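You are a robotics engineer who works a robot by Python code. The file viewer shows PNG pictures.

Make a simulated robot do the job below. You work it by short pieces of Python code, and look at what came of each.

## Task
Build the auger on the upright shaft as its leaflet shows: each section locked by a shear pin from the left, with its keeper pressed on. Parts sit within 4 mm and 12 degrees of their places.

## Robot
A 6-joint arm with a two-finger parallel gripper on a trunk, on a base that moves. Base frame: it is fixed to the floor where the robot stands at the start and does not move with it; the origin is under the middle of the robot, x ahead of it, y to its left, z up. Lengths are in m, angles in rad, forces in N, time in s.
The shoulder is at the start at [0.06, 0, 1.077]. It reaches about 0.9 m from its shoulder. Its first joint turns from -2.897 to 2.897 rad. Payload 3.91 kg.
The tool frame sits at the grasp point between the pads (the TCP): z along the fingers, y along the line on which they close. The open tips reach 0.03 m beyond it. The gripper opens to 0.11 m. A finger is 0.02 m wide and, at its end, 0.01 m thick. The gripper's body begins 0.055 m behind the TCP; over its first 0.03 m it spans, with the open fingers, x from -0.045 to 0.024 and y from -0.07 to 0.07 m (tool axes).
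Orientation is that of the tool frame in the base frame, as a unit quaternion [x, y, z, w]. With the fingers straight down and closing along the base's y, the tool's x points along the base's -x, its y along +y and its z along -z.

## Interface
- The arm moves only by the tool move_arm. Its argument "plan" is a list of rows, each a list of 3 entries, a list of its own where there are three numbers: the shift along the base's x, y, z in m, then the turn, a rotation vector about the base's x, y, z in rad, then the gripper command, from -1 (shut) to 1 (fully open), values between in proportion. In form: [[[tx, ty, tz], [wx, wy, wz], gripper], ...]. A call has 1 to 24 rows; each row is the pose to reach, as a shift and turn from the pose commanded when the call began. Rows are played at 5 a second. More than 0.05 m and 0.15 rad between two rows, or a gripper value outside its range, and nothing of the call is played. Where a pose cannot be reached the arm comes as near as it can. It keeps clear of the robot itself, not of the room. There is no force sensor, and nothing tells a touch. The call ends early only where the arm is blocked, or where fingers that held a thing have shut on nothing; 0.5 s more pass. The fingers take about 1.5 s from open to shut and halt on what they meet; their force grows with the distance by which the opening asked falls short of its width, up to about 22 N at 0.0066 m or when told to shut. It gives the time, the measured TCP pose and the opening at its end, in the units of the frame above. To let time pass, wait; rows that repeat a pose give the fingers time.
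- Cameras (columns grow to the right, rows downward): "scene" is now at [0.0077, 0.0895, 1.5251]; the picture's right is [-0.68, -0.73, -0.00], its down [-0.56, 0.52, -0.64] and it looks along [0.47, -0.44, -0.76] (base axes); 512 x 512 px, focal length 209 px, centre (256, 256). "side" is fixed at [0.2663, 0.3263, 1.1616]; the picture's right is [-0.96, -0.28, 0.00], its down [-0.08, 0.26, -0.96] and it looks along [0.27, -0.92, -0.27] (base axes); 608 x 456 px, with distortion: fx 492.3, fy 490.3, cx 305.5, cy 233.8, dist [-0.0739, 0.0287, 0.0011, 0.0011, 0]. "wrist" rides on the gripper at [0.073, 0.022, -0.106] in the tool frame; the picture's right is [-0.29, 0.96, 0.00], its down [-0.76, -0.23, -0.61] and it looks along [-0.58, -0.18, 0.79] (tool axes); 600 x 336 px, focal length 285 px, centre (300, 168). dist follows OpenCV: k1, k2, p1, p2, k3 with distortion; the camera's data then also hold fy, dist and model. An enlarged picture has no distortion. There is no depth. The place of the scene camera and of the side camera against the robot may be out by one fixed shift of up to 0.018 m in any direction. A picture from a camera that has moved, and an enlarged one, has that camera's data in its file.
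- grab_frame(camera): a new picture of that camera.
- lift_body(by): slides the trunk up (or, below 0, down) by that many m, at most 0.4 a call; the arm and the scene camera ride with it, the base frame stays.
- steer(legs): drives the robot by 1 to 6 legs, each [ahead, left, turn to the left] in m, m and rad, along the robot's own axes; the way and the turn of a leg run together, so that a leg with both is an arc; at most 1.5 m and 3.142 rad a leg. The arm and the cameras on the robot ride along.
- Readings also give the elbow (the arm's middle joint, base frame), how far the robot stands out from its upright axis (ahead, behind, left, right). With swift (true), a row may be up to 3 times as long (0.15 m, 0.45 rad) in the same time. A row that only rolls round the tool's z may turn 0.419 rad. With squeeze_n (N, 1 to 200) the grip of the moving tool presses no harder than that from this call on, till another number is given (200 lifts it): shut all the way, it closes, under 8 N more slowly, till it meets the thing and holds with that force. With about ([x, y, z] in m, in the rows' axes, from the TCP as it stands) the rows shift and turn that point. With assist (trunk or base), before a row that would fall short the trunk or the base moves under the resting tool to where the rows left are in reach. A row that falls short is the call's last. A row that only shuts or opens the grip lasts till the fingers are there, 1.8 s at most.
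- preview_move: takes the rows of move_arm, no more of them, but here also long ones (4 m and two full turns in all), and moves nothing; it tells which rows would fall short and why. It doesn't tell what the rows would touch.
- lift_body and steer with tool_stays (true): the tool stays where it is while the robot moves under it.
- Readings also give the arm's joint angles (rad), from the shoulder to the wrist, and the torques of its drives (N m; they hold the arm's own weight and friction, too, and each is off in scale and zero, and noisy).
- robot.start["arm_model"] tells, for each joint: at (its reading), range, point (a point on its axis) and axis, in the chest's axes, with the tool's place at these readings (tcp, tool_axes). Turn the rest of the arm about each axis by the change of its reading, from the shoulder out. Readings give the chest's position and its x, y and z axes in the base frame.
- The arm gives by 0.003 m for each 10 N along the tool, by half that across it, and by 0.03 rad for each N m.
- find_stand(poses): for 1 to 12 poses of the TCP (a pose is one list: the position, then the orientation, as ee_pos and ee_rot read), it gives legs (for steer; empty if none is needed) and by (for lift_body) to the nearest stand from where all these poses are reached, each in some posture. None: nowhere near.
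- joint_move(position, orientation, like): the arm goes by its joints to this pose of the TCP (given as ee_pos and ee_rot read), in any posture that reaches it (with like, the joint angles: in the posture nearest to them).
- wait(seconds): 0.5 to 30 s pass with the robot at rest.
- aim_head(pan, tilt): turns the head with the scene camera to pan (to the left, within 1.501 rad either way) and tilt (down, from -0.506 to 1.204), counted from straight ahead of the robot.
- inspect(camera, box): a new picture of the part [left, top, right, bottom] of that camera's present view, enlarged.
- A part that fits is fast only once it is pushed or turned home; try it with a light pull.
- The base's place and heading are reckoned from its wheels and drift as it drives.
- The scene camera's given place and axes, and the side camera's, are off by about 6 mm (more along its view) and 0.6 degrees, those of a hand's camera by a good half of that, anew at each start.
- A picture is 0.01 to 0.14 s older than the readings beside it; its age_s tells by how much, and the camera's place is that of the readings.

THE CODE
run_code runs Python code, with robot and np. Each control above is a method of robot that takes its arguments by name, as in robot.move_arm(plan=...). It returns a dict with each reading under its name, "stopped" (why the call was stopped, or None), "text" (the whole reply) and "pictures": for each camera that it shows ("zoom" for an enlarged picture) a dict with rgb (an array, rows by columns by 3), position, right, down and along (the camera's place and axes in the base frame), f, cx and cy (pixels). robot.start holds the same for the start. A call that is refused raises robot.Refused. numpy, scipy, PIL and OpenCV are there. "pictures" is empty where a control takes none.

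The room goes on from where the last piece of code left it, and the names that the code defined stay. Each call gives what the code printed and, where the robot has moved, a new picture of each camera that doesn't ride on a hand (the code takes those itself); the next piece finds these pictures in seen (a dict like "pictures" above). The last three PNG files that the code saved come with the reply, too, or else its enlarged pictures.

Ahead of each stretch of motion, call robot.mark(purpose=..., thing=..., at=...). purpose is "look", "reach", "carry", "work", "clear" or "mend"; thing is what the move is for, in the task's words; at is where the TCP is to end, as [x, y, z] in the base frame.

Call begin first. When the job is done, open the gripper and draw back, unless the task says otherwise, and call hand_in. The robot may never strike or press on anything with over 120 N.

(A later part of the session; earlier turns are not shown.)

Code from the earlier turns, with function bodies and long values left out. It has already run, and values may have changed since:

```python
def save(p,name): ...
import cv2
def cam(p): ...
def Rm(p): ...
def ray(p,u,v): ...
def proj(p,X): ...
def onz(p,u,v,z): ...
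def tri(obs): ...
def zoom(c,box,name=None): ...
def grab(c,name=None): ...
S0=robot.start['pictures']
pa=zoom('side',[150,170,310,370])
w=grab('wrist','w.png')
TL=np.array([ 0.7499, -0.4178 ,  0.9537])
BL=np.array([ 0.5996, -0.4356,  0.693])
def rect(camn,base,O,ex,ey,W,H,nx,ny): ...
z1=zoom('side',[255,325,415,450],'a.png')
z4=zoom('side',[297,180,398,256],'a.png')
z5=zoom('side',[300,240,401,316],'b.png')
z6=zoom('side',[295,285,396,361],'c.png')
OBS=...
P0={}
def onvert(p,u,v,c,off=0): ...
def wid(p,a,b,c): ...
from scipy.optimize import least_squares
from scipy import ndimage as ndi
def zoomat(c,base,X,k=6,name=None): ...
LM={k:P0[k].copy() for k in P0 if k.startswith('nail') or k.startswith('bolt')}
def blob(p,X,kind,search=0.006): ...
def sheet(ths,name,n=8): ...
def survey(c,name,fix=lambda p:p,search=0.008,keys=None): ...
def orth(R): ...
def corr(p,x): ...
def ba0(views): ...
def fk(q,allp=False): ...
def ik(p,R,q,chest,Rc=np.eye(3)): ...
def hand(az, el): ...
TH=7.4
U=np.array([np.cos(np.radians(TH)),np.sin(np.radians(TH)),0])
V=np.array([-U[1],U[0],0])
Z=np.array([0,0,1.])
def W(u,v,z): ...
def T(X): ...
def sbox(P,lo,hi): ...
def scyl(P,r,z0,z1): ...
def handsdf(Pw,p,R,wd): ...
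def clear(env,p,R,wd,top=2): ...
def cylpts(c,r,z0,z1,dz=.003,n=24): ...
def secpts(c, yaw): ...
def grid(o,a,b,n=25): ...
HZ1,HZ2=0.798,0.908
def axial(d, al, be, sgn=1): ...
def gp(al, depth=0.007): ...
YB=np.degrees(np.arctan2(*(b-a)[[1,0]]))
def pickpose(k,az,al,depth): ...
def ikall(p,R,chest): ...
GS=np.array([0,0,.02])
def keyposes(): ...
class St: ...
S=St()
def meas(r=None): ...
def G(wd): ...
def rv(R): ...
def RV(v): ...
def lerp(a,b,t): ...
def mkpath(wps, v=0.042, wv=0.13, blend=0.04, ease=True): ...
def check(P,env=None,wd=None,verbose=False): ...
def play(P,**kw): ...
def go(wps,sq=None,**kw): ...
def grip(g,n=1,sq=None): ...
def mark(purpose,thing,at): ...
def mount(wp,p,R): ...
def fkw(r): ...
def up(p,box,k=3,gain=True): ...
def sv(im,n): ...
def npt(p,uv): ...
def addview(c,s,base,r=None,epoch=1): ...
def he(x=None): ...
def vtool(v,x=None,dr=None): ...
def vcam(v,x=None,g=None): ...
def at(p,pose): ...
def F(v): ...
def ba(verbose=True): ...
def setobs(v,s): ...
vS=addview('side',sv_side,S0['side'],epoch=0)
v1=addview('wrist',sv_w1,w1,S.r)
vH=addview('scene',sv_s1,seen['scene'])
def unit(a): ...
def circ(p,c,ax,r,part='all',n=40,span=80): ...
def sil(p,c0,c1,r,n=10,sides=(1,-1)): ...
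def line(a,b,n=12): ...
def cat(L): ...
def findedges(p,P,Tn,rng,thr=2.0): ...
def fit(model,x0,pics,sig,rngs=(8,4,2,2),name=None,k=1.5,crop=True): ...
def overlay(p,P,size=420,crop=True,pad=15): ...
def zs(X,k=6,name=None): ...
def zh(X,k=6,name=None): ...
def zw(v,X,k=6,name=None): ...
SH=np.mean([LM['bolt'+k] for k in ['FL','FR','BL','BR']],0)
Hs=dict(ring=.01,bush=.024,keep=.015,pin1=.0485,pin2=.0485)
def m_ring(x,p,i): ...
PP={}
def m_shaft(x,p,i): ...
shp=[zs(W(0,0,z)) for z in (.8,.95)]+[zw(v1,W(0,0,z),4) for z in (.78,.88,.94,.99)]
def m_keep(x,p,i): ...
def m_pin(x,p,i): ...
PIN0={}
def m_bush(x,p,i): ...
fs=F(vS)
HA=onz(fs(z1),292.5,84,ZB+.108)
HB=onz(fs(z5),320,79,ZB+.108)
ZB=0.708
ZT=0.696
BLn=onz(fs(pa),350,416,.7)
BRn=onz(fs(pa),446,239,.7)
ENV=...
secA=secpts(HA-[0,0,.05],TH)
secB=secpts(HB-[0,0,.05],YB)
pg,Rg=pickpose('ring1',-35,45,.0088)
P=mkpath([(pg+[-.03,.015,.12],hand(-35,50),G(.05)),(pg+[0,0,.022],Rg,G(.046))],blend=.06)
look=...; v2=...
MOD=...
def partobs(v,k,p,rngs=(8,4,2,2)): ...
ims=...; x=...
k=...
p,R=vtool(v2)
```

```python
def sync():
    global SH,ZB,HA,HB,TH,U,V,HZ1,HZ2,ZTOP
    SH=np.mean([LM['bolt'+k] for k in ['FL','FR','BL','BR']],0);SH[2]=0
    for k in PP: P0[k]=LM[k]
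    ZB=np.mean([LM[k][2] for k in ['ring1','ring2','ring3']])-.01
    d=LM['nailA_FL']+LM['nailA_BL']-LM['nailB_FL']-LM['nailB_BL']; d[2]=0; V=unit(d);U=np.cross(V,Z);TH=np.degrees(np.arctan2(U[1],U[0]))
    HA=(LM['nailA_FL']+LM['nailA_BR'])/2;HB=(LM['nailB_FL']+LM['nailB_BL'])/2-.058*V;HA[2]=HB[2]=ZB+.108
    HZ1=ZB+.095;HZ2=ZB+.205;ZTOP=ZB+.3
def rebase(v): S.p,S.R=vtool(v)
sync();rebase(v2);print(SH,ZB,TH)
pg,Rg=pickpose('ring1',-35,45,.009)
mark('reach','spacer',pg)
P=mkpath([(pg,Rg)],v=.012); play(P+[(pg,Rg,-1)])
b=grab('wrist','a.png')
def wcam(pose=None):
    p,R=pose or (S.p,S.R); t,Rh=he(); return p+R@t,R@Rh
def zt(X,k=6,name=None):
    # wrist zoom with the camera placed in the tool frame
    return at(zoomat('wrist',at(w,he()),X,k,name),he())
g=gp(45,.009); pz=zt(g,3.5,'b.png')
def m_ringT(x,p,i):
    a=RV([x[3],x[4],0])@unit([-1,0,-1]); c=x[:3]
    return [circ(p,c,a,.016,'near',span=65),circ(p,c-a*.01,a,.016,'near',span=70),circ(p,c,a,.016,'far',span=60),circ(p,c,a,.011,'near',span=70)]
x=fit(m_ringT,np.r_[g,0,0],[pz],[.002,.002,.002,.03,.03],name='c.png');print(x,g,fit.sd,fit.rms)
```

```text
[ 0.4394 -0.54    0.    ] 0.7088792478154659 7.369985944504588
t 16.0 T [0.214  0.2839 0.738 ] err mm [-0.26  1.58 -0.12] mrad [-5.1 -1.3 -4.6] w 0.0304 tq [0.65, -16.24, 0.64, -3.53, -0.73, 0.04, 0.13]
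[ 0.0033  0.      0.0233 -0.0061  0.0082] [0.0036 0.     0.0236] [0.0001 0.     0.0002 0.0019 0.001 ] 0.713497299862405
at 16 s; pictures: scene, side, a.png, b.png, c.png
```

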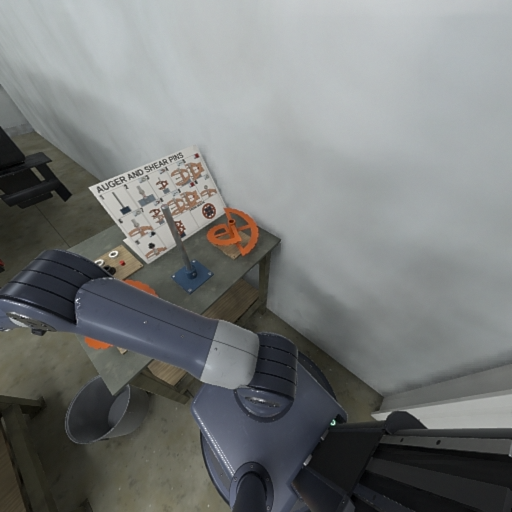

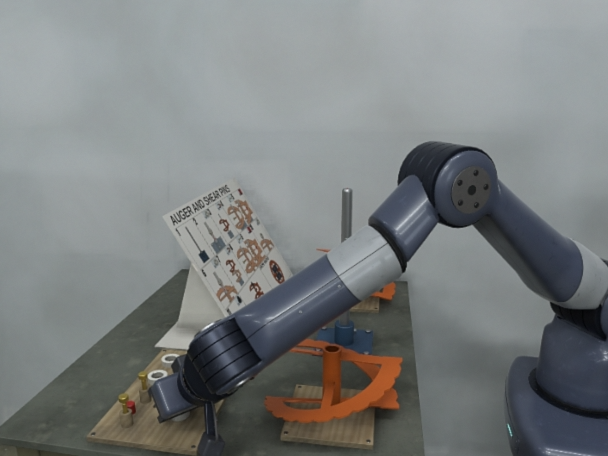

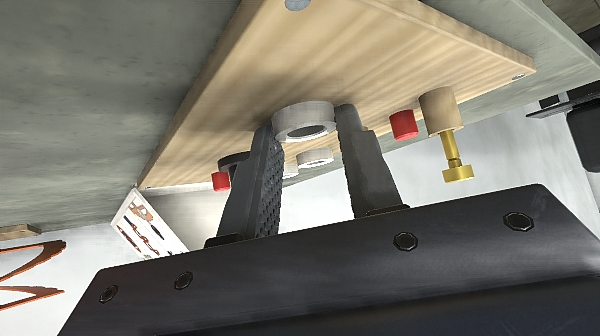

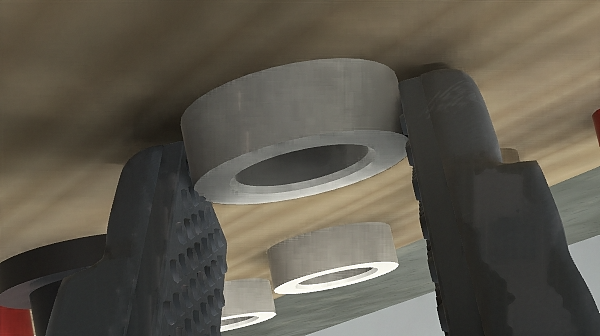

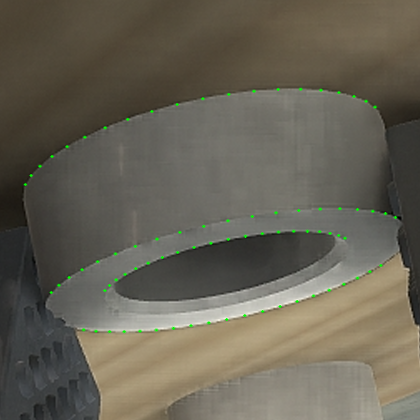

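```python
gR=x[:3].copy(); ENV.pop('ring1')
ENV['collar']=cylpts(SH,.019,.7,ZB+.035)
Rs=hand(-28,45)
for z in (1.03,.95,.85,.78,ZB+.045): print(z,clear(ENV,W(0,0,z)-Rs@gR,Rs,.032,4))
pt=W(0,0,ZTOP+.018)-Rs@gR
P=mkpath([(S.p+[0,0,.10],None),(pt+[.03,.05,.012],Rs),(pt,Rs,None,.025)],blend=.06)
print([T(p+R@gR).round(3) for p,R,g in P])
if check(P,ENV,.032):
    mark('carry','spacer',W(0,0,ZB+.045)-Rs@gR); play(P)
    v3=look('a.png',run=False)
    pz=zt(gR,3.5); x=fit(m_ringT,np.r_[gR,0,0],[pz],[.002,.002,.002,.03,.03]);print(x,gR,fit.rms)
    a=zs(W(0,0,ZTOP+.005)); h=zh(W(0,0,ZTOP+.005)); b=zw(v3,W(0,0,ZTOP),2.5)
    sheet([overlay(p,cat([sil(p,W(0,0,ZTOP-.03),W(0,0,ZTOP-.003),.0095),circ(p,W(0,0,ZTOP+.008),Z,.016),circ(p,W(0,0,ZTOP),Z,.0075)])[0],500,pad=50) for p in (a,h,b)],'b.png',3)
```

```text
1.03 [(14.1, 'shaft', 'tip'), (35.4, 'shaft', 'fing'), (87.3, 'shaft', 'body'), (100.3, 'shaft', 'box')]
0.95 [(6.5, 'shaft', 'tip'), (7.1, 'shaft', 'fing'), (30.7, 'shaft', 'box'), (31.5, 'shaft', 'body')]
0.85 [(6.5, 'shaft', 'tip'), (7.1, 'shaft', 'fing'), (11.9, 'shaft', 'box'), (26.8, 'shaft', 'body')]
0.78 [(6.5, 'shaft', 'tip'), (7.2, 'shaft', 'fing'), (11.9, 'shaft', 'box'), (26.7, 'collar', 'tip')]
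0.7538792478154659 [(0.8, 'collar', 'tip'), (6.5, 'shaft', 'tip'), (7.2, 'shaft', 'fing'), (11.9, 'shaft', 'box')]
[array([0.225, 0.273, 0.739]), array([0.224, 0.273, 0.779]), array([0.217, 0.264, 0.817]), array([0.2  , 0.243, 0.847]), array([0.18 , 0.219, 0.871]), array([0.16 , 0.194, 0.895]), array([0.139, 0.17 , 0.919]), array([0.119, 0.145, 0.943]), array([0.098, 0.121, 0.966]), array([0.078, 0.096, 0.99 ]), array([0.058, 0.072, 1.013]), array([0.039, 0.049, 1.029]), array([0.022, 0.027, 1.034]), array([0.007, 0.009, 1.029]), array([0.   , 0.   , 1.027])]
rows 15 ikerr 0.0 max dq [0.06 0.11 0.11 0.05 0.05 0.11] margin [2.22 0.98 0.91 1.95 0.89 1.27] end [-0.12 -0.07  1.66 -0.53  0.94  0.8 ] [(11.4, 'shaft', 'tip', 14), (11.8, 'shaft', 'tip', 13), (16.5, 'shaft', 'tip', 12)]
t 20.0 T [-0.0124  0.0082  1.0448] err mm [-0.77 -0.09 -0.89] mrad [-1.9 -5.8 -1.3] w 0.0304 tq [1.02, -2.54, 0.49, -4.48, -0.67, -0.76, 0.2]
seen [] true-cmd [-0.39  0.19 -1.52] [-2.5 -4.4 -2.5]
[ 0.0036  0.0002  0.0221 -0.0031 -0.0123] [0.0033 0.     0.0233] 0.8060141045143285
at 20 s; pictures: scene, side, a.png, b.png
```

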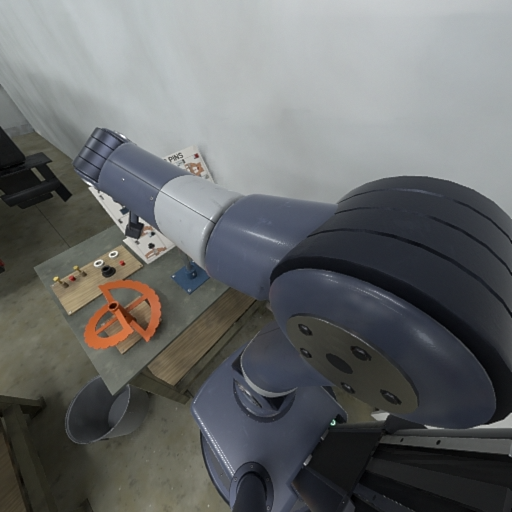

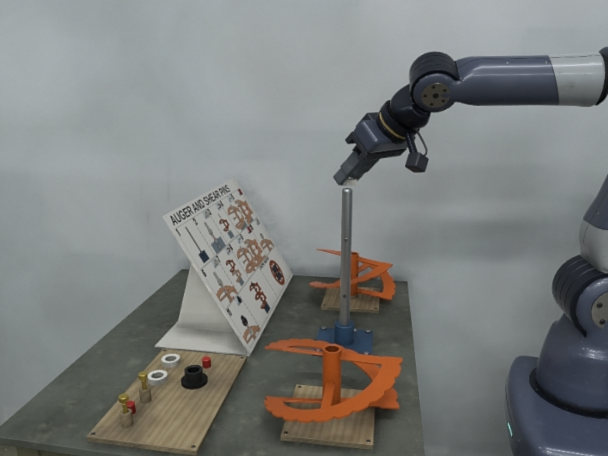

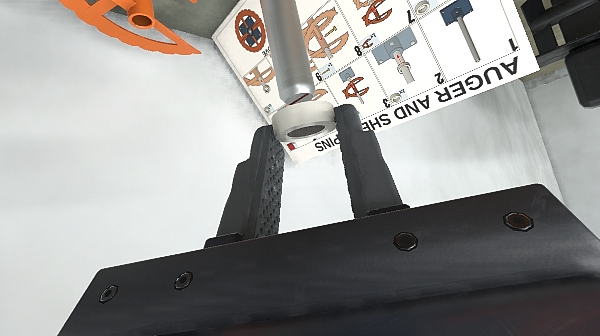

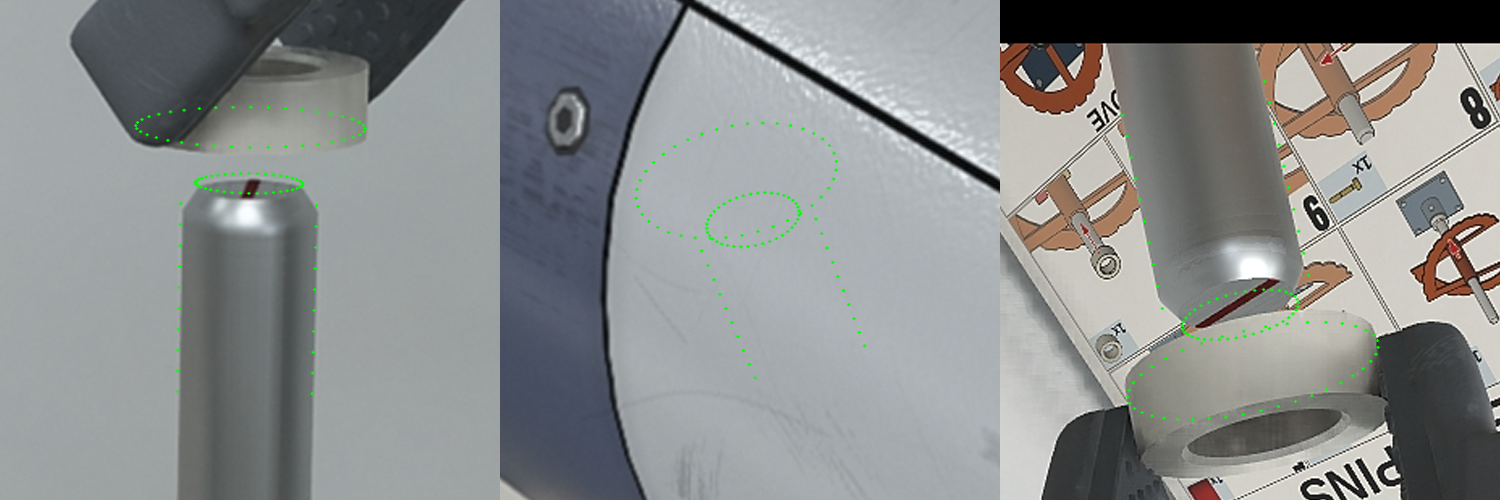

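```python
def m_top(x,p,i):
    c=x[:3]; a=unit([x[3],x[4],1]); return [sil(p,c-a*.045,c-a*.006,.0095,20),circ(p,c,a,.0075,'far'),circ(p,c,a,.0075,'near')]
def topobs(v,p):
    x=fit(m_top,np.r_[LM.get('top',W(0,0,ZTOP)),0,0],[p],[.002]*3+[.004]*2,rngs=(10,5,3,2)); v['obs']['top']=(npt(p,proj(p,x[:3])[0]),p['f']); return x
ims=[]
print(T(topobs(vS,F(vS)(shp[1]))[:3])); ims+=fit.ims
print(T(topobs(v1,F(v1)(shp[5]))[:3])); ims+=fit.ims
xt=topobs(v3,b); print(T(xt[:3]),xt[3:],fit.sd); ims+=fit.ims
LM['top']=W(0,0,ZTOP); ba(False); sync(); print(T(LM['top']),ZTOP)
def m_ringW(x,p,i):
    a=unit([x[3],x[4],1]); c=x[:3]
    if i==0: return [circ(p,c,a,.016,'near',span=65),circ(p,c-a*.01,a,.016,'near',span=70),circ(p,c,a,.016,'far',span=60),circ(p,c-a*.001,a,.01,'far',span=70)]
    return [sil(p,c-a*.009,c-a*.001,.016,8,(1,)),circ(p,c-a*.01,a,.016,(-30,80)),circ(p,c,a,.016,(0,150))]
xr=fit(m_ringW,np.r_[W(0,0,ZTOP+.017),0,0],[F(v3)(b),F(vS)(a)],[.002]*3+[.02]*2); ims+=fit.ims; print(T(xr[:3]),xr[3:],fit.sd)
p,R=vtool(v3);print('in hand',R.T@(xr[:3]-p),(p-S.p)*1000,rv(R@S.R.T)*1000)
sheet(ims,'a.png',3)
```

```text
[ 0.     -0.0026  1.0074]
[-0.0002 -0.001   1.0078]
[ 0.0005 -0.0008  1.0068] [ 0.0015 -0.0009] [0.0002 0.0001 0.0001 0.0025 0.0021]
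cost 17.7 {'he': array([ 1.04, -3.52,  4.75,  3.4 ,  0.45, -2.29]), 'sm': array([ 6.46, -8.04, -7.39, -1.35, -0.04, -2.79]), 'dr': array([ 1.52, -4.75, -0.41]), 'ff': array([4.3 , 0.83])} fing 0.9
6 wrist 1 [ 0.2 -0.   0.4 -0.  -0.1  0. ] []
[-0.0002 -0.0001  1.0077] 1.0087389060521033
[-0.0002  0.0001  1.0258] [-0.0001 -0.0033] [0.     0.0001 0.     0.0013 0.0013]
in hand [ 0.0034 -0.      0.0233] [-0.2285  0.1626 -1.1387] [-2.5538 -4.4487 -2.448 ]
at 20 s; pictures: a.png
```

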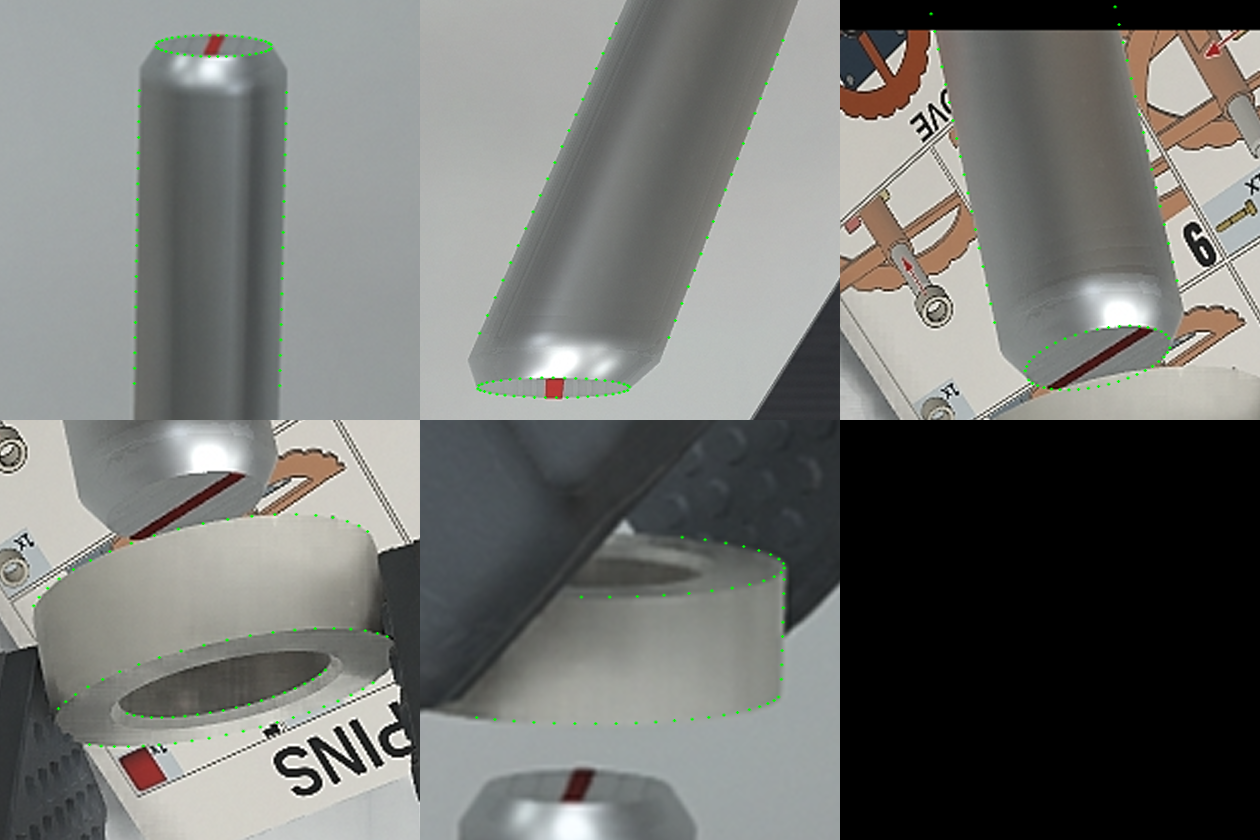

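```python
pe_=W(0,0,ZB+.0455)-Rs@gR
P=mkpath([(W(0,0,ZTOP-.012)-Rs@gR,Rs,None,.008),(pe_+[0,0,.015],Rs,None,.024),(pe_,Rs,None,.008)],blend=.005)
if check(P,ENV,.032):
    mark('carry','spacer',pe_); play(P)
    v4=look('a.png')
    a=zs(W(0,0,ZB+.045),name='c.png')
```

```text
rows 16 ikerr 0.0 max dq [0.01 0.07 0.06 0.19 0.06 0.21] margin [2.73 1.39 0.51 1.1  1.07 0.75] end [-0.13  0.4   2.14 -1.76  0.43  2.25] [(1.1, 'collar', 'tip', 15), (4.9, 'collar', 'tip', 14), (6.5, 'shaft', 'tip', 1)]
t 23.6 T [-0.0133  0.0084  0.7736] err mm [-1.72 -0.01  0.55] mrad [-3.5 -8.1 -4.1] w 0.0303 tq [0.82, -4.99, 0.16, -0.24, -0.18, 0.11, 0.15]
cost 18.2 {'he': array([ 1.03, -3.5 ,  4.74,  3.54,  0.56, -2.24]), 'sm': array([ 6.62, -8.  , -7.63, -1.35,  0.01, -2.6 ]), 'dr': array([ 1.23, -4.62, -0.82]), 'ff': array([4.3 , 0.84])} fing 0.9
7 wrist 3 [ 0.3  0.2 -0.2 -0.2  0.5  0.6] []
seen ['nailT_FR', 'nailB_BL', 'nailB_FL'] true-cmd [-1.33  0.8   0.32] [-3.4 -7.2 -2.5]
at 24 s; pictures: scene, side, a.png, b.png, c.png
```

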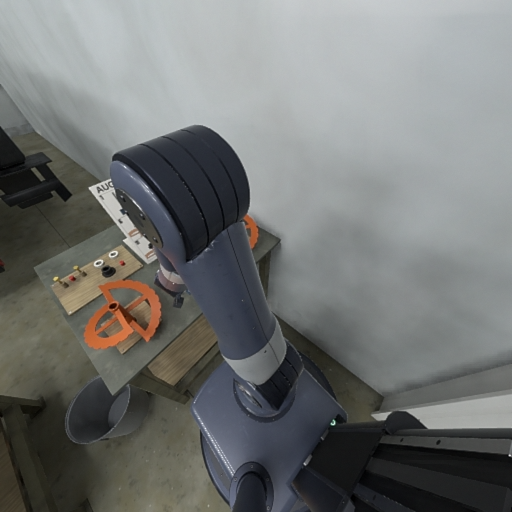

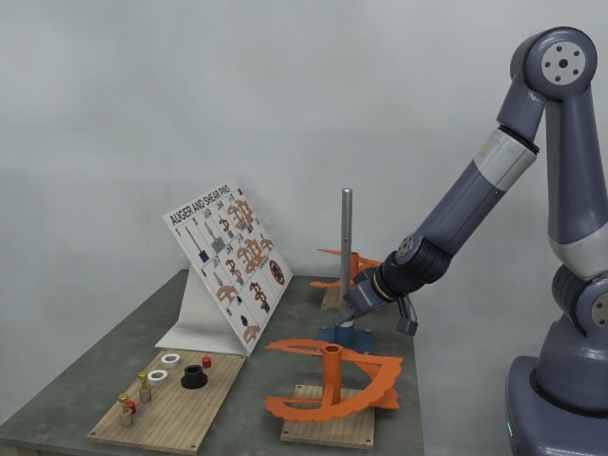

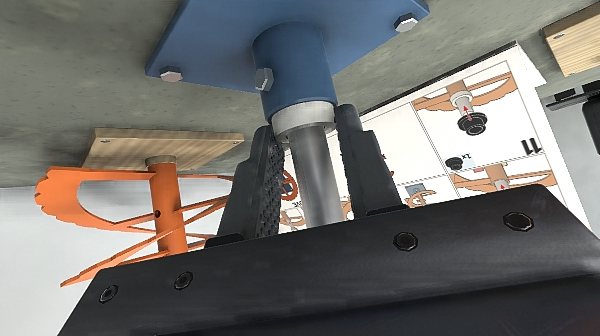

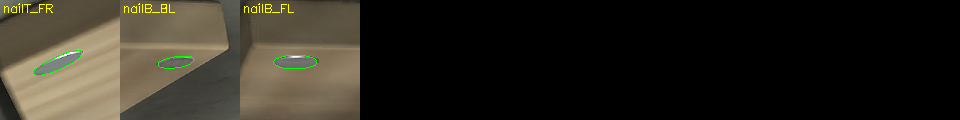

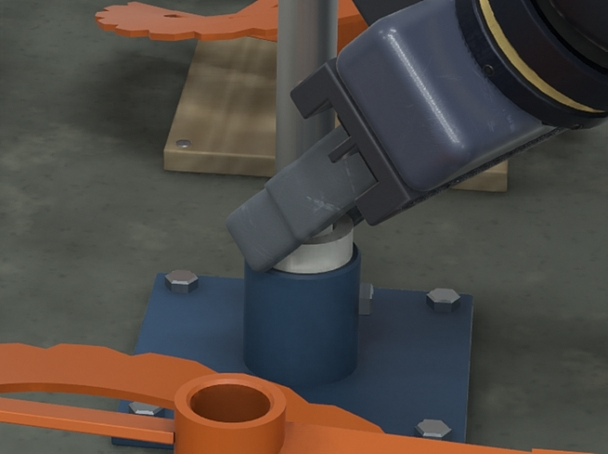

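```python
sync()
def hole(c,psi,R,rh,n=30):
    d=np.array([np.cos(psi),np.sin(psi),0]); e=np.cross(Z,d); a=np.linspace(0,2*np.pi,n,endpoint=False)
    f=lambda a: c+np.outer(np.sqrt(R*R-(rh*np.cos(a))**2),d)+np.outer(rh*np.cos(a),e)+np.outer(rh*np.sin(a),Z)
    t=f(a+1e-3)-f(a); return f(a),t/np.linalg.norm(t,axis=1)[:,None]
def m_hub(x,p,i):
    c=x[:3]; return [sil(p,c-Z*.048,c+Z*.048,x[4],30),circ(p,c+Z*.05,Z,x[4],'far'),circ(p,c-Z*.05,Z,x[4],'near'),hole(c,x[3],x[4],x[5])]
pb_=zw(v4,HB-[0,0,.05],3,'a.png')
xB=fit(m_hub,np.r_[HB-[0,0,.05],np.radians(YB+180),.0135,.004],[pb_,F(vS)(z5)],[.002]*3+[.1,.001,.001]); print(T(xB[:3]),T(HB),np.degrees(xB[3])-180,YB,xB[4:],fit.sd)
sheet([overlay(p,cat(m_hub(xB,p,0))[0],700) for p in [pb_,F(vS)(z5)]],'b.png',2)
q5_=F(vS)(z5); a=onz(q5_,554,145,ZB+.1015);b=onz(q5_,100,55,ZB+.1015);print(T(a),T(b),np.degrees(np.arctan2(*(b-a)[[1,0]])),np.linalg.norm(a-b))
```

```text
[-0.     -0.2157  0.7665] [-0.0003 -0.2149  0.8167] -17.12773765300284 -17.80303990335445 [0.0136 0.004 ] [0.     0.0001 0.     0.004  0.     0.    ]
[-0.0905 -0.1699  0.8102] [ 0.0896 -0.2526  0.8102] -17.310909966437386 0.1981776866388166
at 24 s; pictures: a.png, b.png
```

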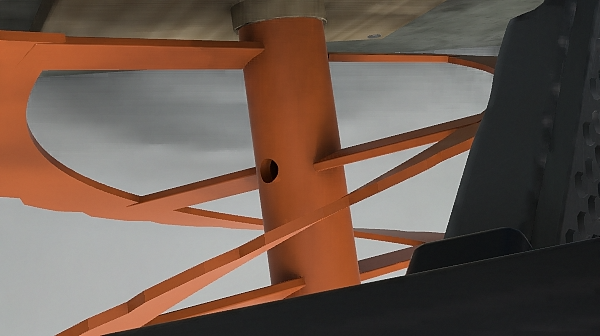

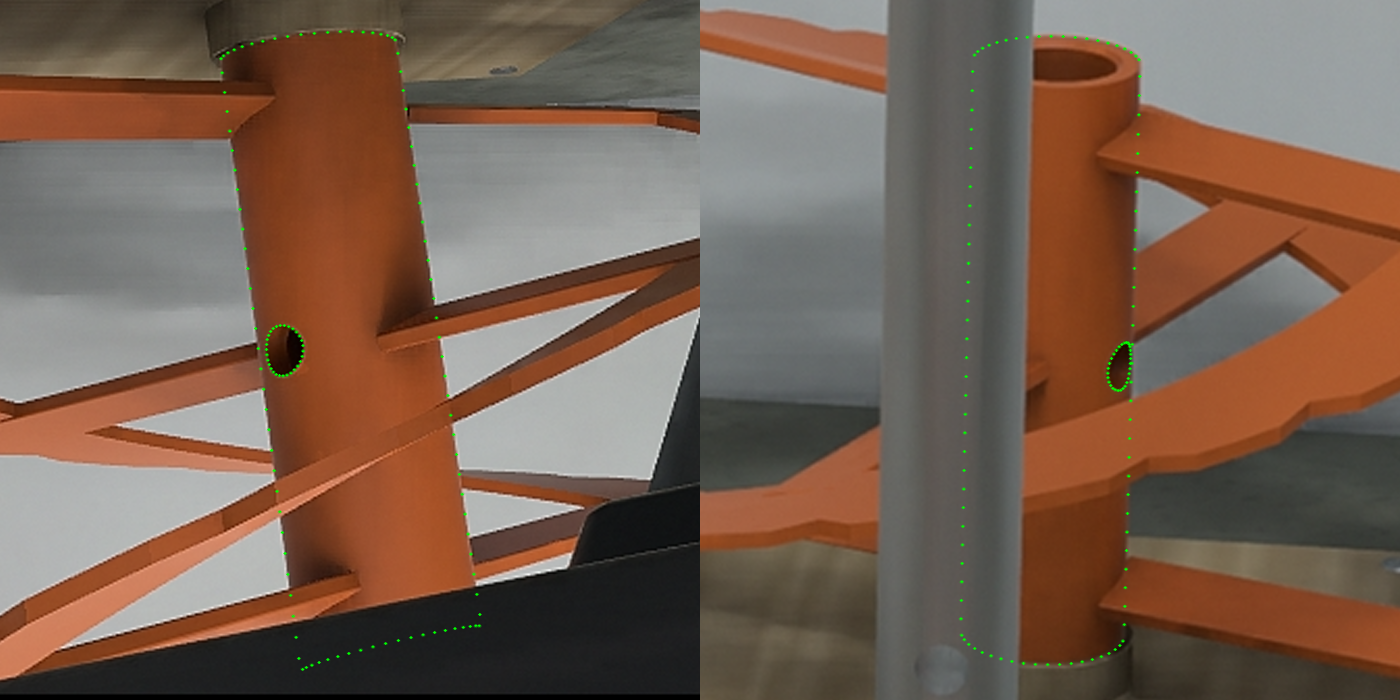

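```python
YB=-17.2; cB=xB[:3].copy(); ENV['B']=secpts(cB,YB); ENV['hubB']=cylpts(cB,.0136,cB[2]-.05,cB[2]+.05); ENV['hubA']=cylpts(HA,.0136,HA[2]-.1,HA[2])
RB=hand(YB,45); pB=cB+[0,0,.034]-RB@GS
print(clear(ENV,pB,RB,.0272,6))
mark('clear','spacer',S.p-.06*Rs[:,2])
P1=[(S.p,S.R,G(.046))]
g0=S.g; S.g=G(.046)
P=mkpath([(S.p-.055*Rs[:,2]+[0,0,.01],None),(W(-.085,-.08,.90),hand(-22,56),G(.05)),(pB-.035*RB[:,2]+[0,0,.012],RB,None,.025)],blend=.04,v=.03)
S.g=g0
if check(P,ENV,verbose=True):
    play(P1+P[:3]); mark('reach','auger section',pB); play(P[3:])
    v5=look('a.png')
```

```text
[(0.0, 'hubB', 'tip'), (2.6, 'hubB', 'fing'), (3.3, 'B', 'fing'), (3.6, 'B', 'tip'), (25.8, 'B', 'body'), (30.6, 'B', 'camr')]
0 [-0.0188  0.0135  0.7845] [-0.1473  0.354   2.1559 -1.6667  0.4371  2.1614] 0.0 (13.5, 'shaft', 'tip', 0)
1 [-0.0339  0.0229  0.8078] [-0.184   0.2488  2.1794 -1.4653  0.4591  1.9697] 0.0 (16.0, 'shaft', 'tip', 1)
2 [-0.0479  0.0142  0.8311] [-0.1365  0.1376  2.1843 -1.2148  0.4364  1.6544] 0.0 (11.8, 'shaft', 'tip', 2)
3 [-0.0575 -0.0072  0.8487] [-0.0247  0.0614  2.1662 -0.9073  0.3988  1.2408] 0.0 (8.2, 'shaft', 'tip', 3)
4 [-0.0661 -0.0301  0.8648] [ 0.0964  0.0088  2.1323 -0.5603  0.406   0.7891] 0.0 (20.6, 'shaft', 'tip', 4)
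5 [-0.0747 -0.053   0.8808] [ 0.2158 -0.0246  2.0856 -0.2668  0.4635  0.3981] 0.0 (40.5, 'shaft', 'fing', 5)
6 [-0.0785 -0.0786  0.8906] [ 0.3304 -0.02    2.0389 -0.0717  0.5036  0.1124] 0.0 (46.9, 'shaft', 'body', 6)
7 [-0.0745 -0.1039  0.8894] [ 0.4189  0.0238  2.0094  0.0658  0.4755 -0.0958] 0.0 (54.8, 'shaft', 'body', 7)
8 [-0.0661 -0.1256  0.8815] [ 0.4778  0.0836  1.994   0.1966  0.4082 -0.2753] 0.0 (44.5, 'B', 'tip', 8)
9 [-0.0573 -0.1467  0.8729] [ 0.529   0.1471  1.975   0.3665  0.3495 -0.4888] 0.0 (32.9, 'B', 'tip', 9)
10 [-0.0486 -0.1678  0.8643] [ 0.5753  0.2126  1.9502  0.5826  0.3086 -0.7457] 0.0 (24.5, 'B', 'tip', 10)
11 [-0.0398 -0.1889  0.8557] [ 0.6173  0.2794  1.9197  0.8304  0.2891 -1.0316] 0.0 (20.7, 'B', 'tip', 11)
12 [-0.0354 -0.1995  0.8514] [ 0.6367  0.3131  1.9024  0.9556  0.2876 -1.1749] 0.0 (21.7, 'hubB', 'tip', 12)
rows 13 ikerr 0.0 max dq [0.12 0.11 0.05 0.35 0.07 0.45] margin [2.23 1.44 0.47 1.09 1.5  0.73] end [ 0.64  0.31  1.9   0.96  0.29 -1.17] [(8.2, 'shaft', 'tip', 3), (11.8, 'shaft', 'tip', 2), (13.5, 'shaft', 'tip', 0)]
t 25.1 T [-0.0513  0.0145  0.8303] err mm [-3.41 -0.13 -0.85] mrad [-3.9 -9.1  0.9] w 0.0463 tq [0.45, -3.7, 0.69, -2.87, -0.54, 0.25, 0.25]
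t 28.1 T [-0.0374 -0.1984  0.8513] err mm [-2.14  0.81 -0.12] mrad [-0.2 -3.4  0.5] w 0.0492 tq [0.22, -7.43, 0.72, -3.06, 0.06, -0.37, 0.1]
cost 18.2 {'he': array([ 1.03, -3.5 ,  4.74,  3.54,  0.56, -2.24]), 'sm': array([ 6.62, -8.  , -7.64, -1.35,  0.01, -2.6 ]), 'dr': array([ 1.23, -4.62, -0.82]), 'ff': array([4.3 , 0.84])} fing 0.9
8 wrist 0 [-0. -0.  0. -0.  0. -0.] []
seen [] true-cmd [-0.84  1.02 -0.29] [-0.5 -4.8  1.7]
at 28 s; pictures: scene, side, a.png
```

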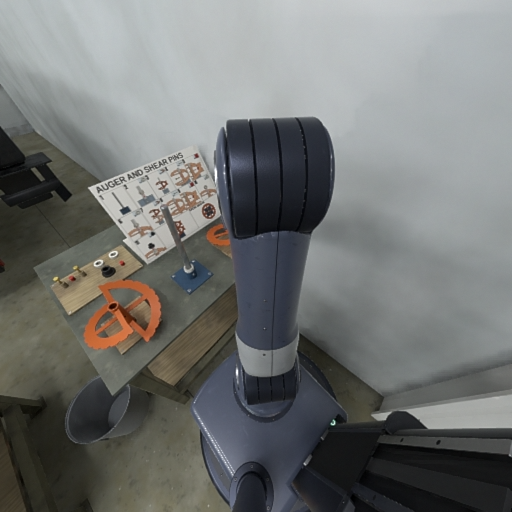

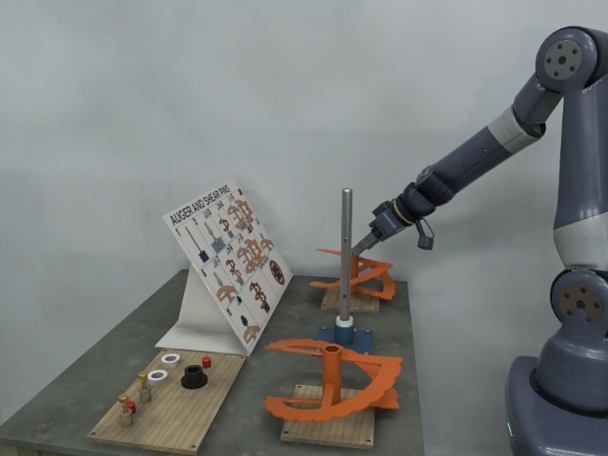

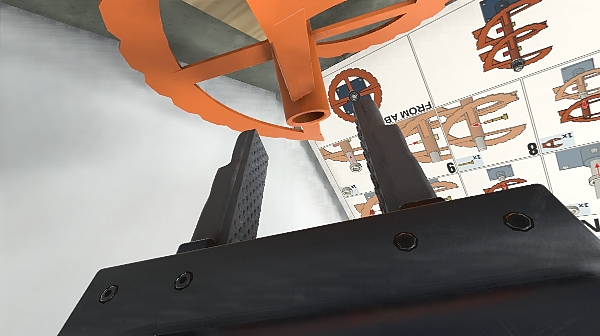

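```python
def m_hubtop(x,p,i):
    c=x[:3];a=unit([x[3],x[4],1]); return [sil(p,c-a*.04,c-a*.002,.0136,16,(1,) if SIDE>0 else (-1,)),circ(p,c,a,.0136,'far'),circ(p,c,a,.0136,'near'),circ(p,c,a,x[5],'near')]
SIDE=-1
pb_=zw(v5,cB+[0,0,.035],2.8)
x=fit(m_hubtop,np.r_[cB+[0,0,.05],0,0,.0101],[pb_],[.002]*3+[.01,.01,.001],rngs=(12,6,3,2)); print((x[:3]-cB-[0,0,.05])*1000,x[3:],fit.sd,fit.rms)
sv(overlay(pb_,cat(m_hubtop(x,pb_,0))[0],800,pad=50),'a.png'); save(pb_,'b.png')
zs(cB+[0,0,.05],name='c.png')
xh=x
```

```text
[1.2355 0.1661 0.1096] [ 0.0184 -0.0078  0.0105] [0.0008 0.0003 0.0003 0.0065 0.0033 0.0001] 1.0781309551907783
at 28 s; pictures: a.png, b.png, c.png
```

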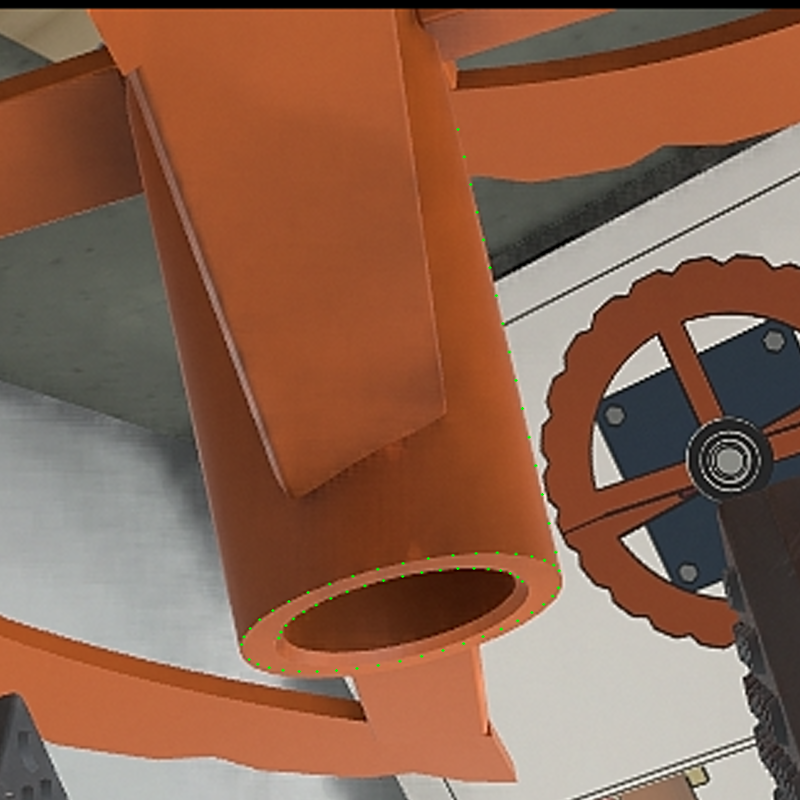

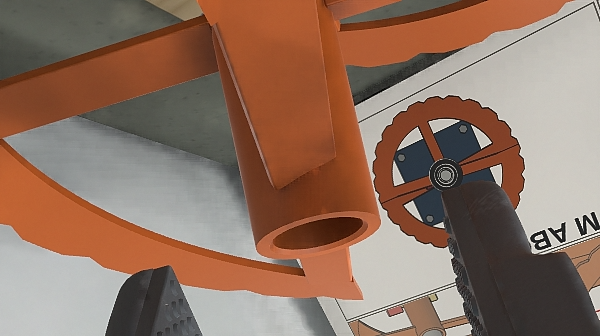

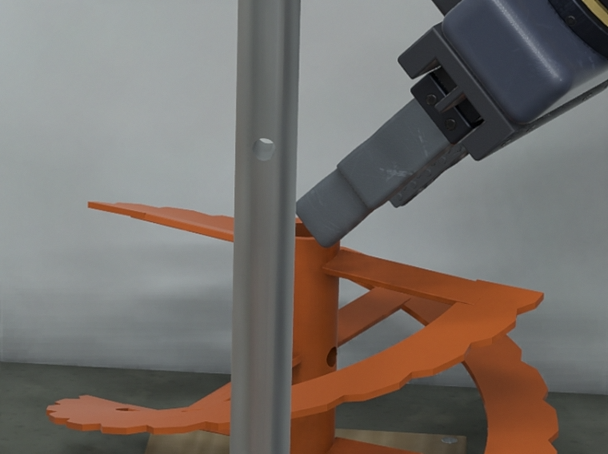

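```python
x=fit(lambda x,p,i:m_hubtop(np.r_[x,0,0,.0105],p,i)[:3],cB+[0,0,.05],[pb_],.001,rngs=(12,6,3,2)); d=x-cB-[0,0,.05]; print(d*1000)
rebase(v5); S.p=S.p-d
mark('reach','auger section',pB)
P=mkpath([(pB,RB,G(.042))],v=.016); 
if play(P+[(pB,RB,-1)]):
    gS=GS+unit([-1,0,-1])*.016
    def m_hubT(x,p,i):
        c=x[:3];a=RV([x[3],x[4],0])@unit([-1,0,-1]); return [sil(p,c-a*.085,c-a*.004,.0136,24),circ(p,c,a,.0136,'far',span=60),circ(p,c,a,.0136,'near',span=60)]
    pz0=zt(gS+unit([1,0,1])*.025,2.0,'a.png'); xg=fit(m_hubT,np.r_[gS,0,0],[pz0],[.001]*3+[.01]*2);print(xg,gS,fit.rms); w_pre=grab('wrist')
    rB0=S.r
    mark('carry','auger section',W(0,0,HZ1+.034)-hand(TH-90,45)@GS)
    P=mkpath([(pB+[0,0,.02],RB,None,.008),(pB+[0,0,.11],RB,None,.02)],blend=.005)
    if check(P): play(P)
    pz1=zt(gS+unit([1,0,1])*.025,2.0,'b.png'); xg=fit(m_hubT,xg,[pz1],[.001]*3+[.01]*2);print(xg,fit.rms)
    zs(cB+[0,0,.06],3.5,name='c.png')
```

```text
[0.0134 0.6151 0.8307]
t 30.0 T [-0.0133 -0.2104  0.8149] err mm [-0.28 -0.67  0.22] mrad [-1.7 -3.1  4.2] w 0.0261 tq [0.82, -8.41, 0.73, -2.45, -0.1, 0.13, 0.18]
[-0.011  -0.0006  0.0089 -0.0241  0.0998] [-0.0113  0.      0.0087] 1.3372943753811755
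rows 8 ikerr 0.0 max dq [0.   0.04 0.03 0.17 0.05 0.18] margin [2.25 1.62 0.78 1.57 1.54 1.49] end [ 0.61  0.24  1.72  0.5   0.47 -0.68] []
t 32.1 T [-0.0143 -0.2089  0.9253] err mm [-1.48  0.73  0.62] mrad [1.5 0.9 3.1] w 0.0261 tq [0.9, -8.67, 0.67, -5.38, 0.34, -1.61, 0.06]
[-0.0104 -0.0007  0.0087 -0.0324  0.1226] 0.8195989056160218
at 32 s; pictures: scene, side, a.png, b.png, c.png
```

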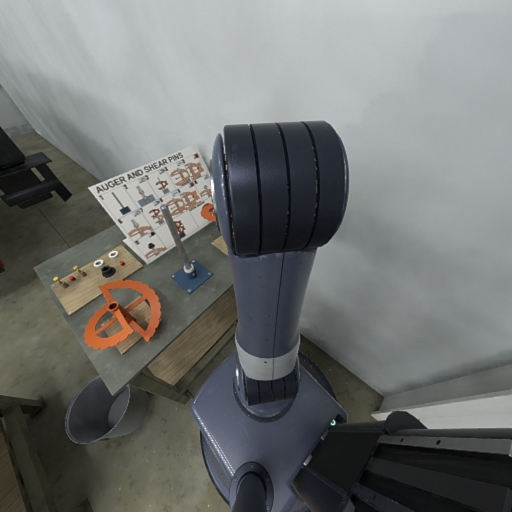

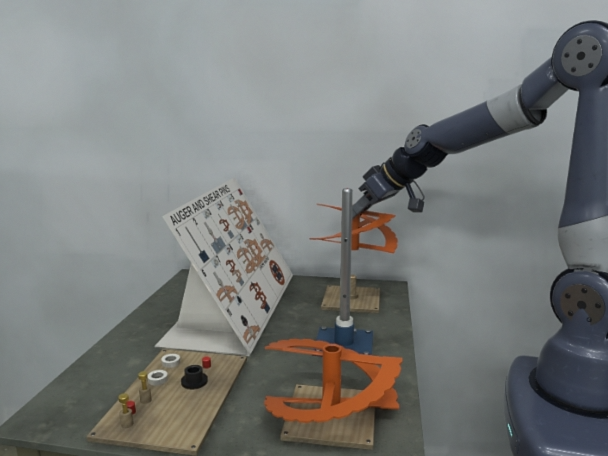

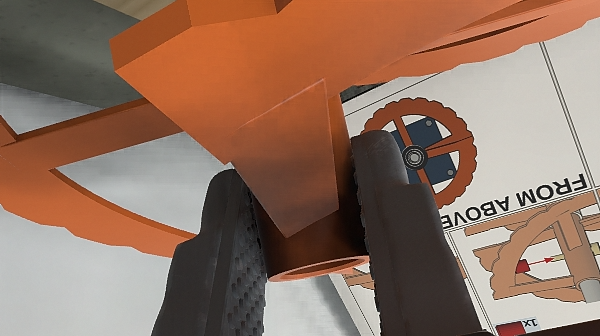

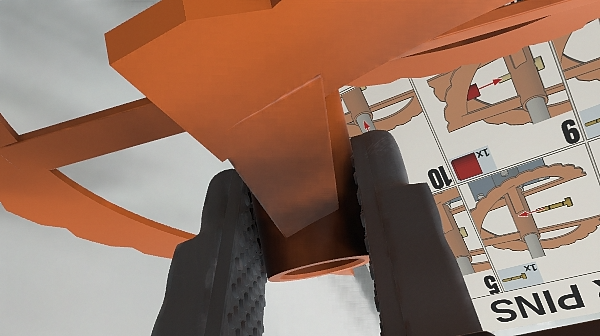

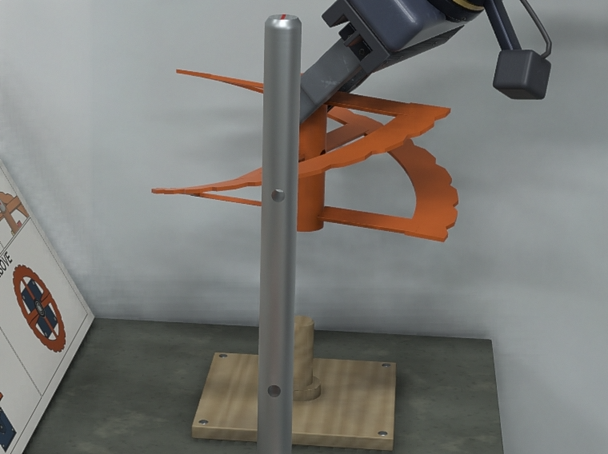

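```python
cN=cB+[0,0,.11]
s1=zs(cN,5.5); s0=F(vS)(z5)
def crop(p,uv,r=20,k=8,mark_=True):
    M=np.array([[k,0,k*(r-uv[0])],[0,k,k*(r-uv[1])]],float); im=cv2.warpAffine(p['rgb'],M,(2*r*k,2*r*k),flags=cv2.INTER_CUBIC)
    if mark_: cv2.drawMarker(im,(r*k,r*k),(0,255,0),cv2.MARKER_CROSS,9,1)
    return im
def secR(yaw): return RV([0,0,np.radians(yaw)])
CN=np.array([[.099,0,.0435],[-.099,0,.0435],[-.099,0,-.0435],[0,0,-.05]])
ims=[crop(s0,uv) for uv in proj(s0,cB+CN@secR(YB).T)]+[crop(s1,uv) for uv in proj(s1,cN+CN@secR(YB).T)]
sheet(ims,'a.png',4)
def m_h2(x,p,i):
    c=x[:3];a=unit([x[3],x[4],1]); return [sil(p,c-a*.048,c+a*.035,.0136,40,(1,)),circ(p,c-a*.05,a,.0136,(-30,80))]
x=fit(m_h2,np.r_[cN,0,0],[s1],[.002,.0005,.002,.02,.002],name='b.png');print((x[:3]-cN)*1000,x[3:],fit.sd)
x=fit(m_h2,np.r_[cB,0,0],[s0],[.002,.0005,.002,.02,.002]);print((x[:3]-cB)*1000,x[3:],fit.sd)
v6=look('c.png',run=False)
```

```text
[-0.2242 -0.0358  1.5093] [-0.0035 -0.0001] [0.0001 0.0005 0.0002 0.0014 0.002 ]
[ 0.1051 -0.0044  0.0284] [ 0.002  -0.0002] [0.0001 0.0005 0.0002 0.0014 0.002 ]
seen [] true-cmd [0.   0.95 0.19] [1.1 1.3 3.2]
at 32 s; pictures: a.png, b.png, c.png
```

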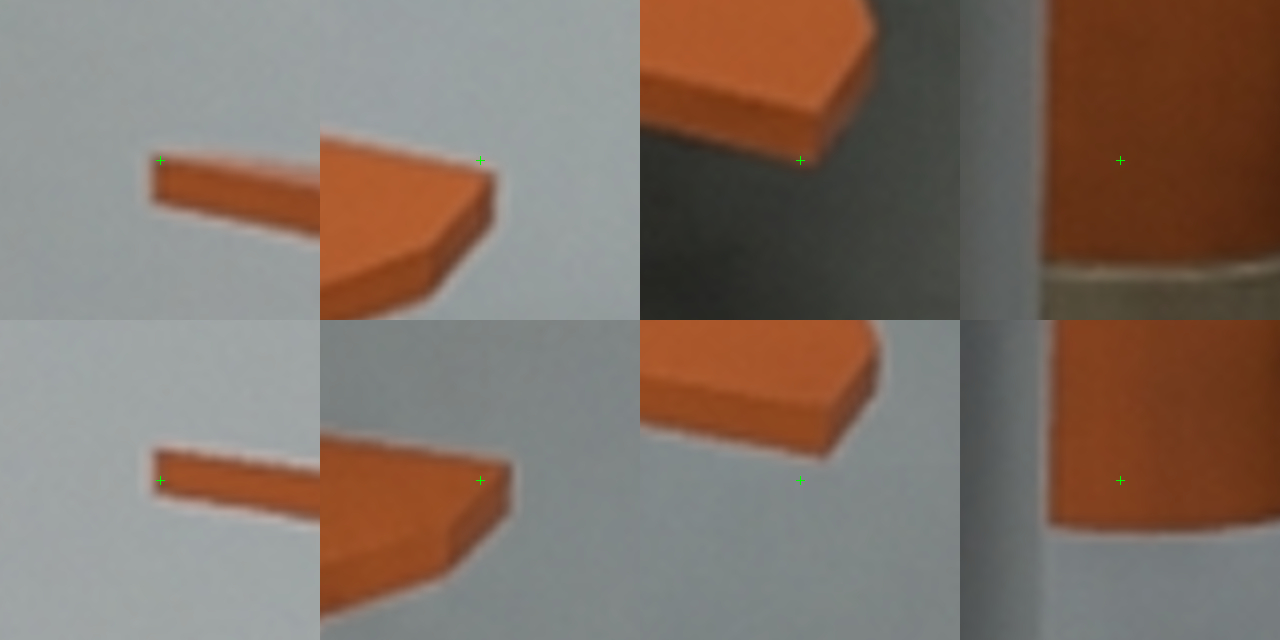

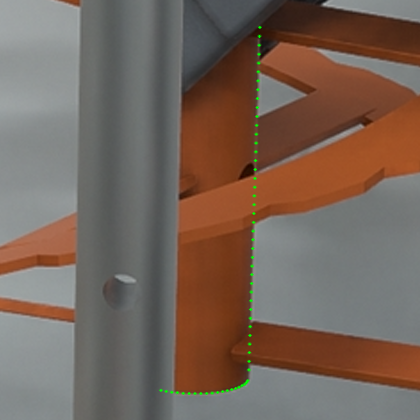

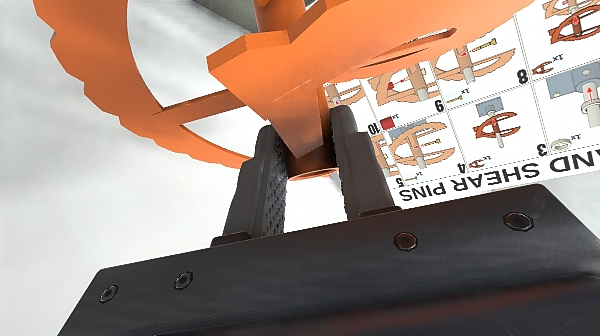

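```python
ENV.pop('B');ENV.pop('hubB'); ENV['pegB']=cylpts(cB,.0095,ZB,ZB+.053)
ZTOP=ZB+.299
gM=GS-unit([-1,0,-1])*.0335   # hub middle in the tool
def secpose(c,az): R=hand(az,45); return c-R@gM,R
zt_=ZTOP+.05
P=mkpath([secpose(W(0,-.19,zt_+.025),-25),secpose(W(0,-.03,zt_+.025),-40),secpose(W(0,0,zt_+.007),-40)+(None,.015)],v=.03,blend=.05)
print([T(p+R@gM).round(3) for p,R,g in P])
if check(P,ENV,.027):
    play(P)
    v7=look('a.png',run=False)
    s1=zs(W(0,0,ZTOP+.04),5,'b.png'); h=zh(W(0,0,ZTOP+.04),name='c.png')
```

```text
[array([-0.   , -0.214,  0.891]), array([-0.   , -0.21 ,  0.919]), array([ 0.   , -0.207,  0.948]), array([ 0.   , -0.203,  0.976]), array([ 0.   , -0.2  ,  1.004]), array([ 0.   , -0.196,  1.033]), array([ 0.   , -0.188,  1.06 ]), array([ 0.   , -0.167,  1.078]), array([ 0.   , -0.14 ,  1.083]), array([ 0.   , -0.112,  1.083]), array([ 0.   , -0.084,  1.083]), array([ 0.   , -0.057,  1.082]), array([ 0.   , -0.035,  1.08 ]), array([ 0.   , -0.018,  1.076]), array([ 0.   , -0.006,  1.068]), array([0.   , 0.   , 1.065])]
rows 16 ikerr 0.0 max dq [0.11 0.04 0.07 0.12 0.08 0.17] margin [2.25 1.45 0.92 2.23 0.75 2.04] end [-0.21 -0.01  1.41 -0.63  1.26  0.96] [(76.2, 'shaft', 'tip', 15), (79.7, 'shaft', 'tip', 14), (87.1, 'shaft', 'tip', 13)]
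t 36.2 T [-0.0119  0.0095  1.114 ] err mm [-2.15 -1.18  1.65] mrad [1.4 1.4 2.7] w 0.0261 tq [1.1, -5.77, 0.65, -6.19, -1.27, -1.22, 0.16]
seen [] true-cmd [-0.47 -0.99  0.78] [0.6 1.2 0.9]
at 36 s; pictures: scene, side, a.png, b.png, c.png
```

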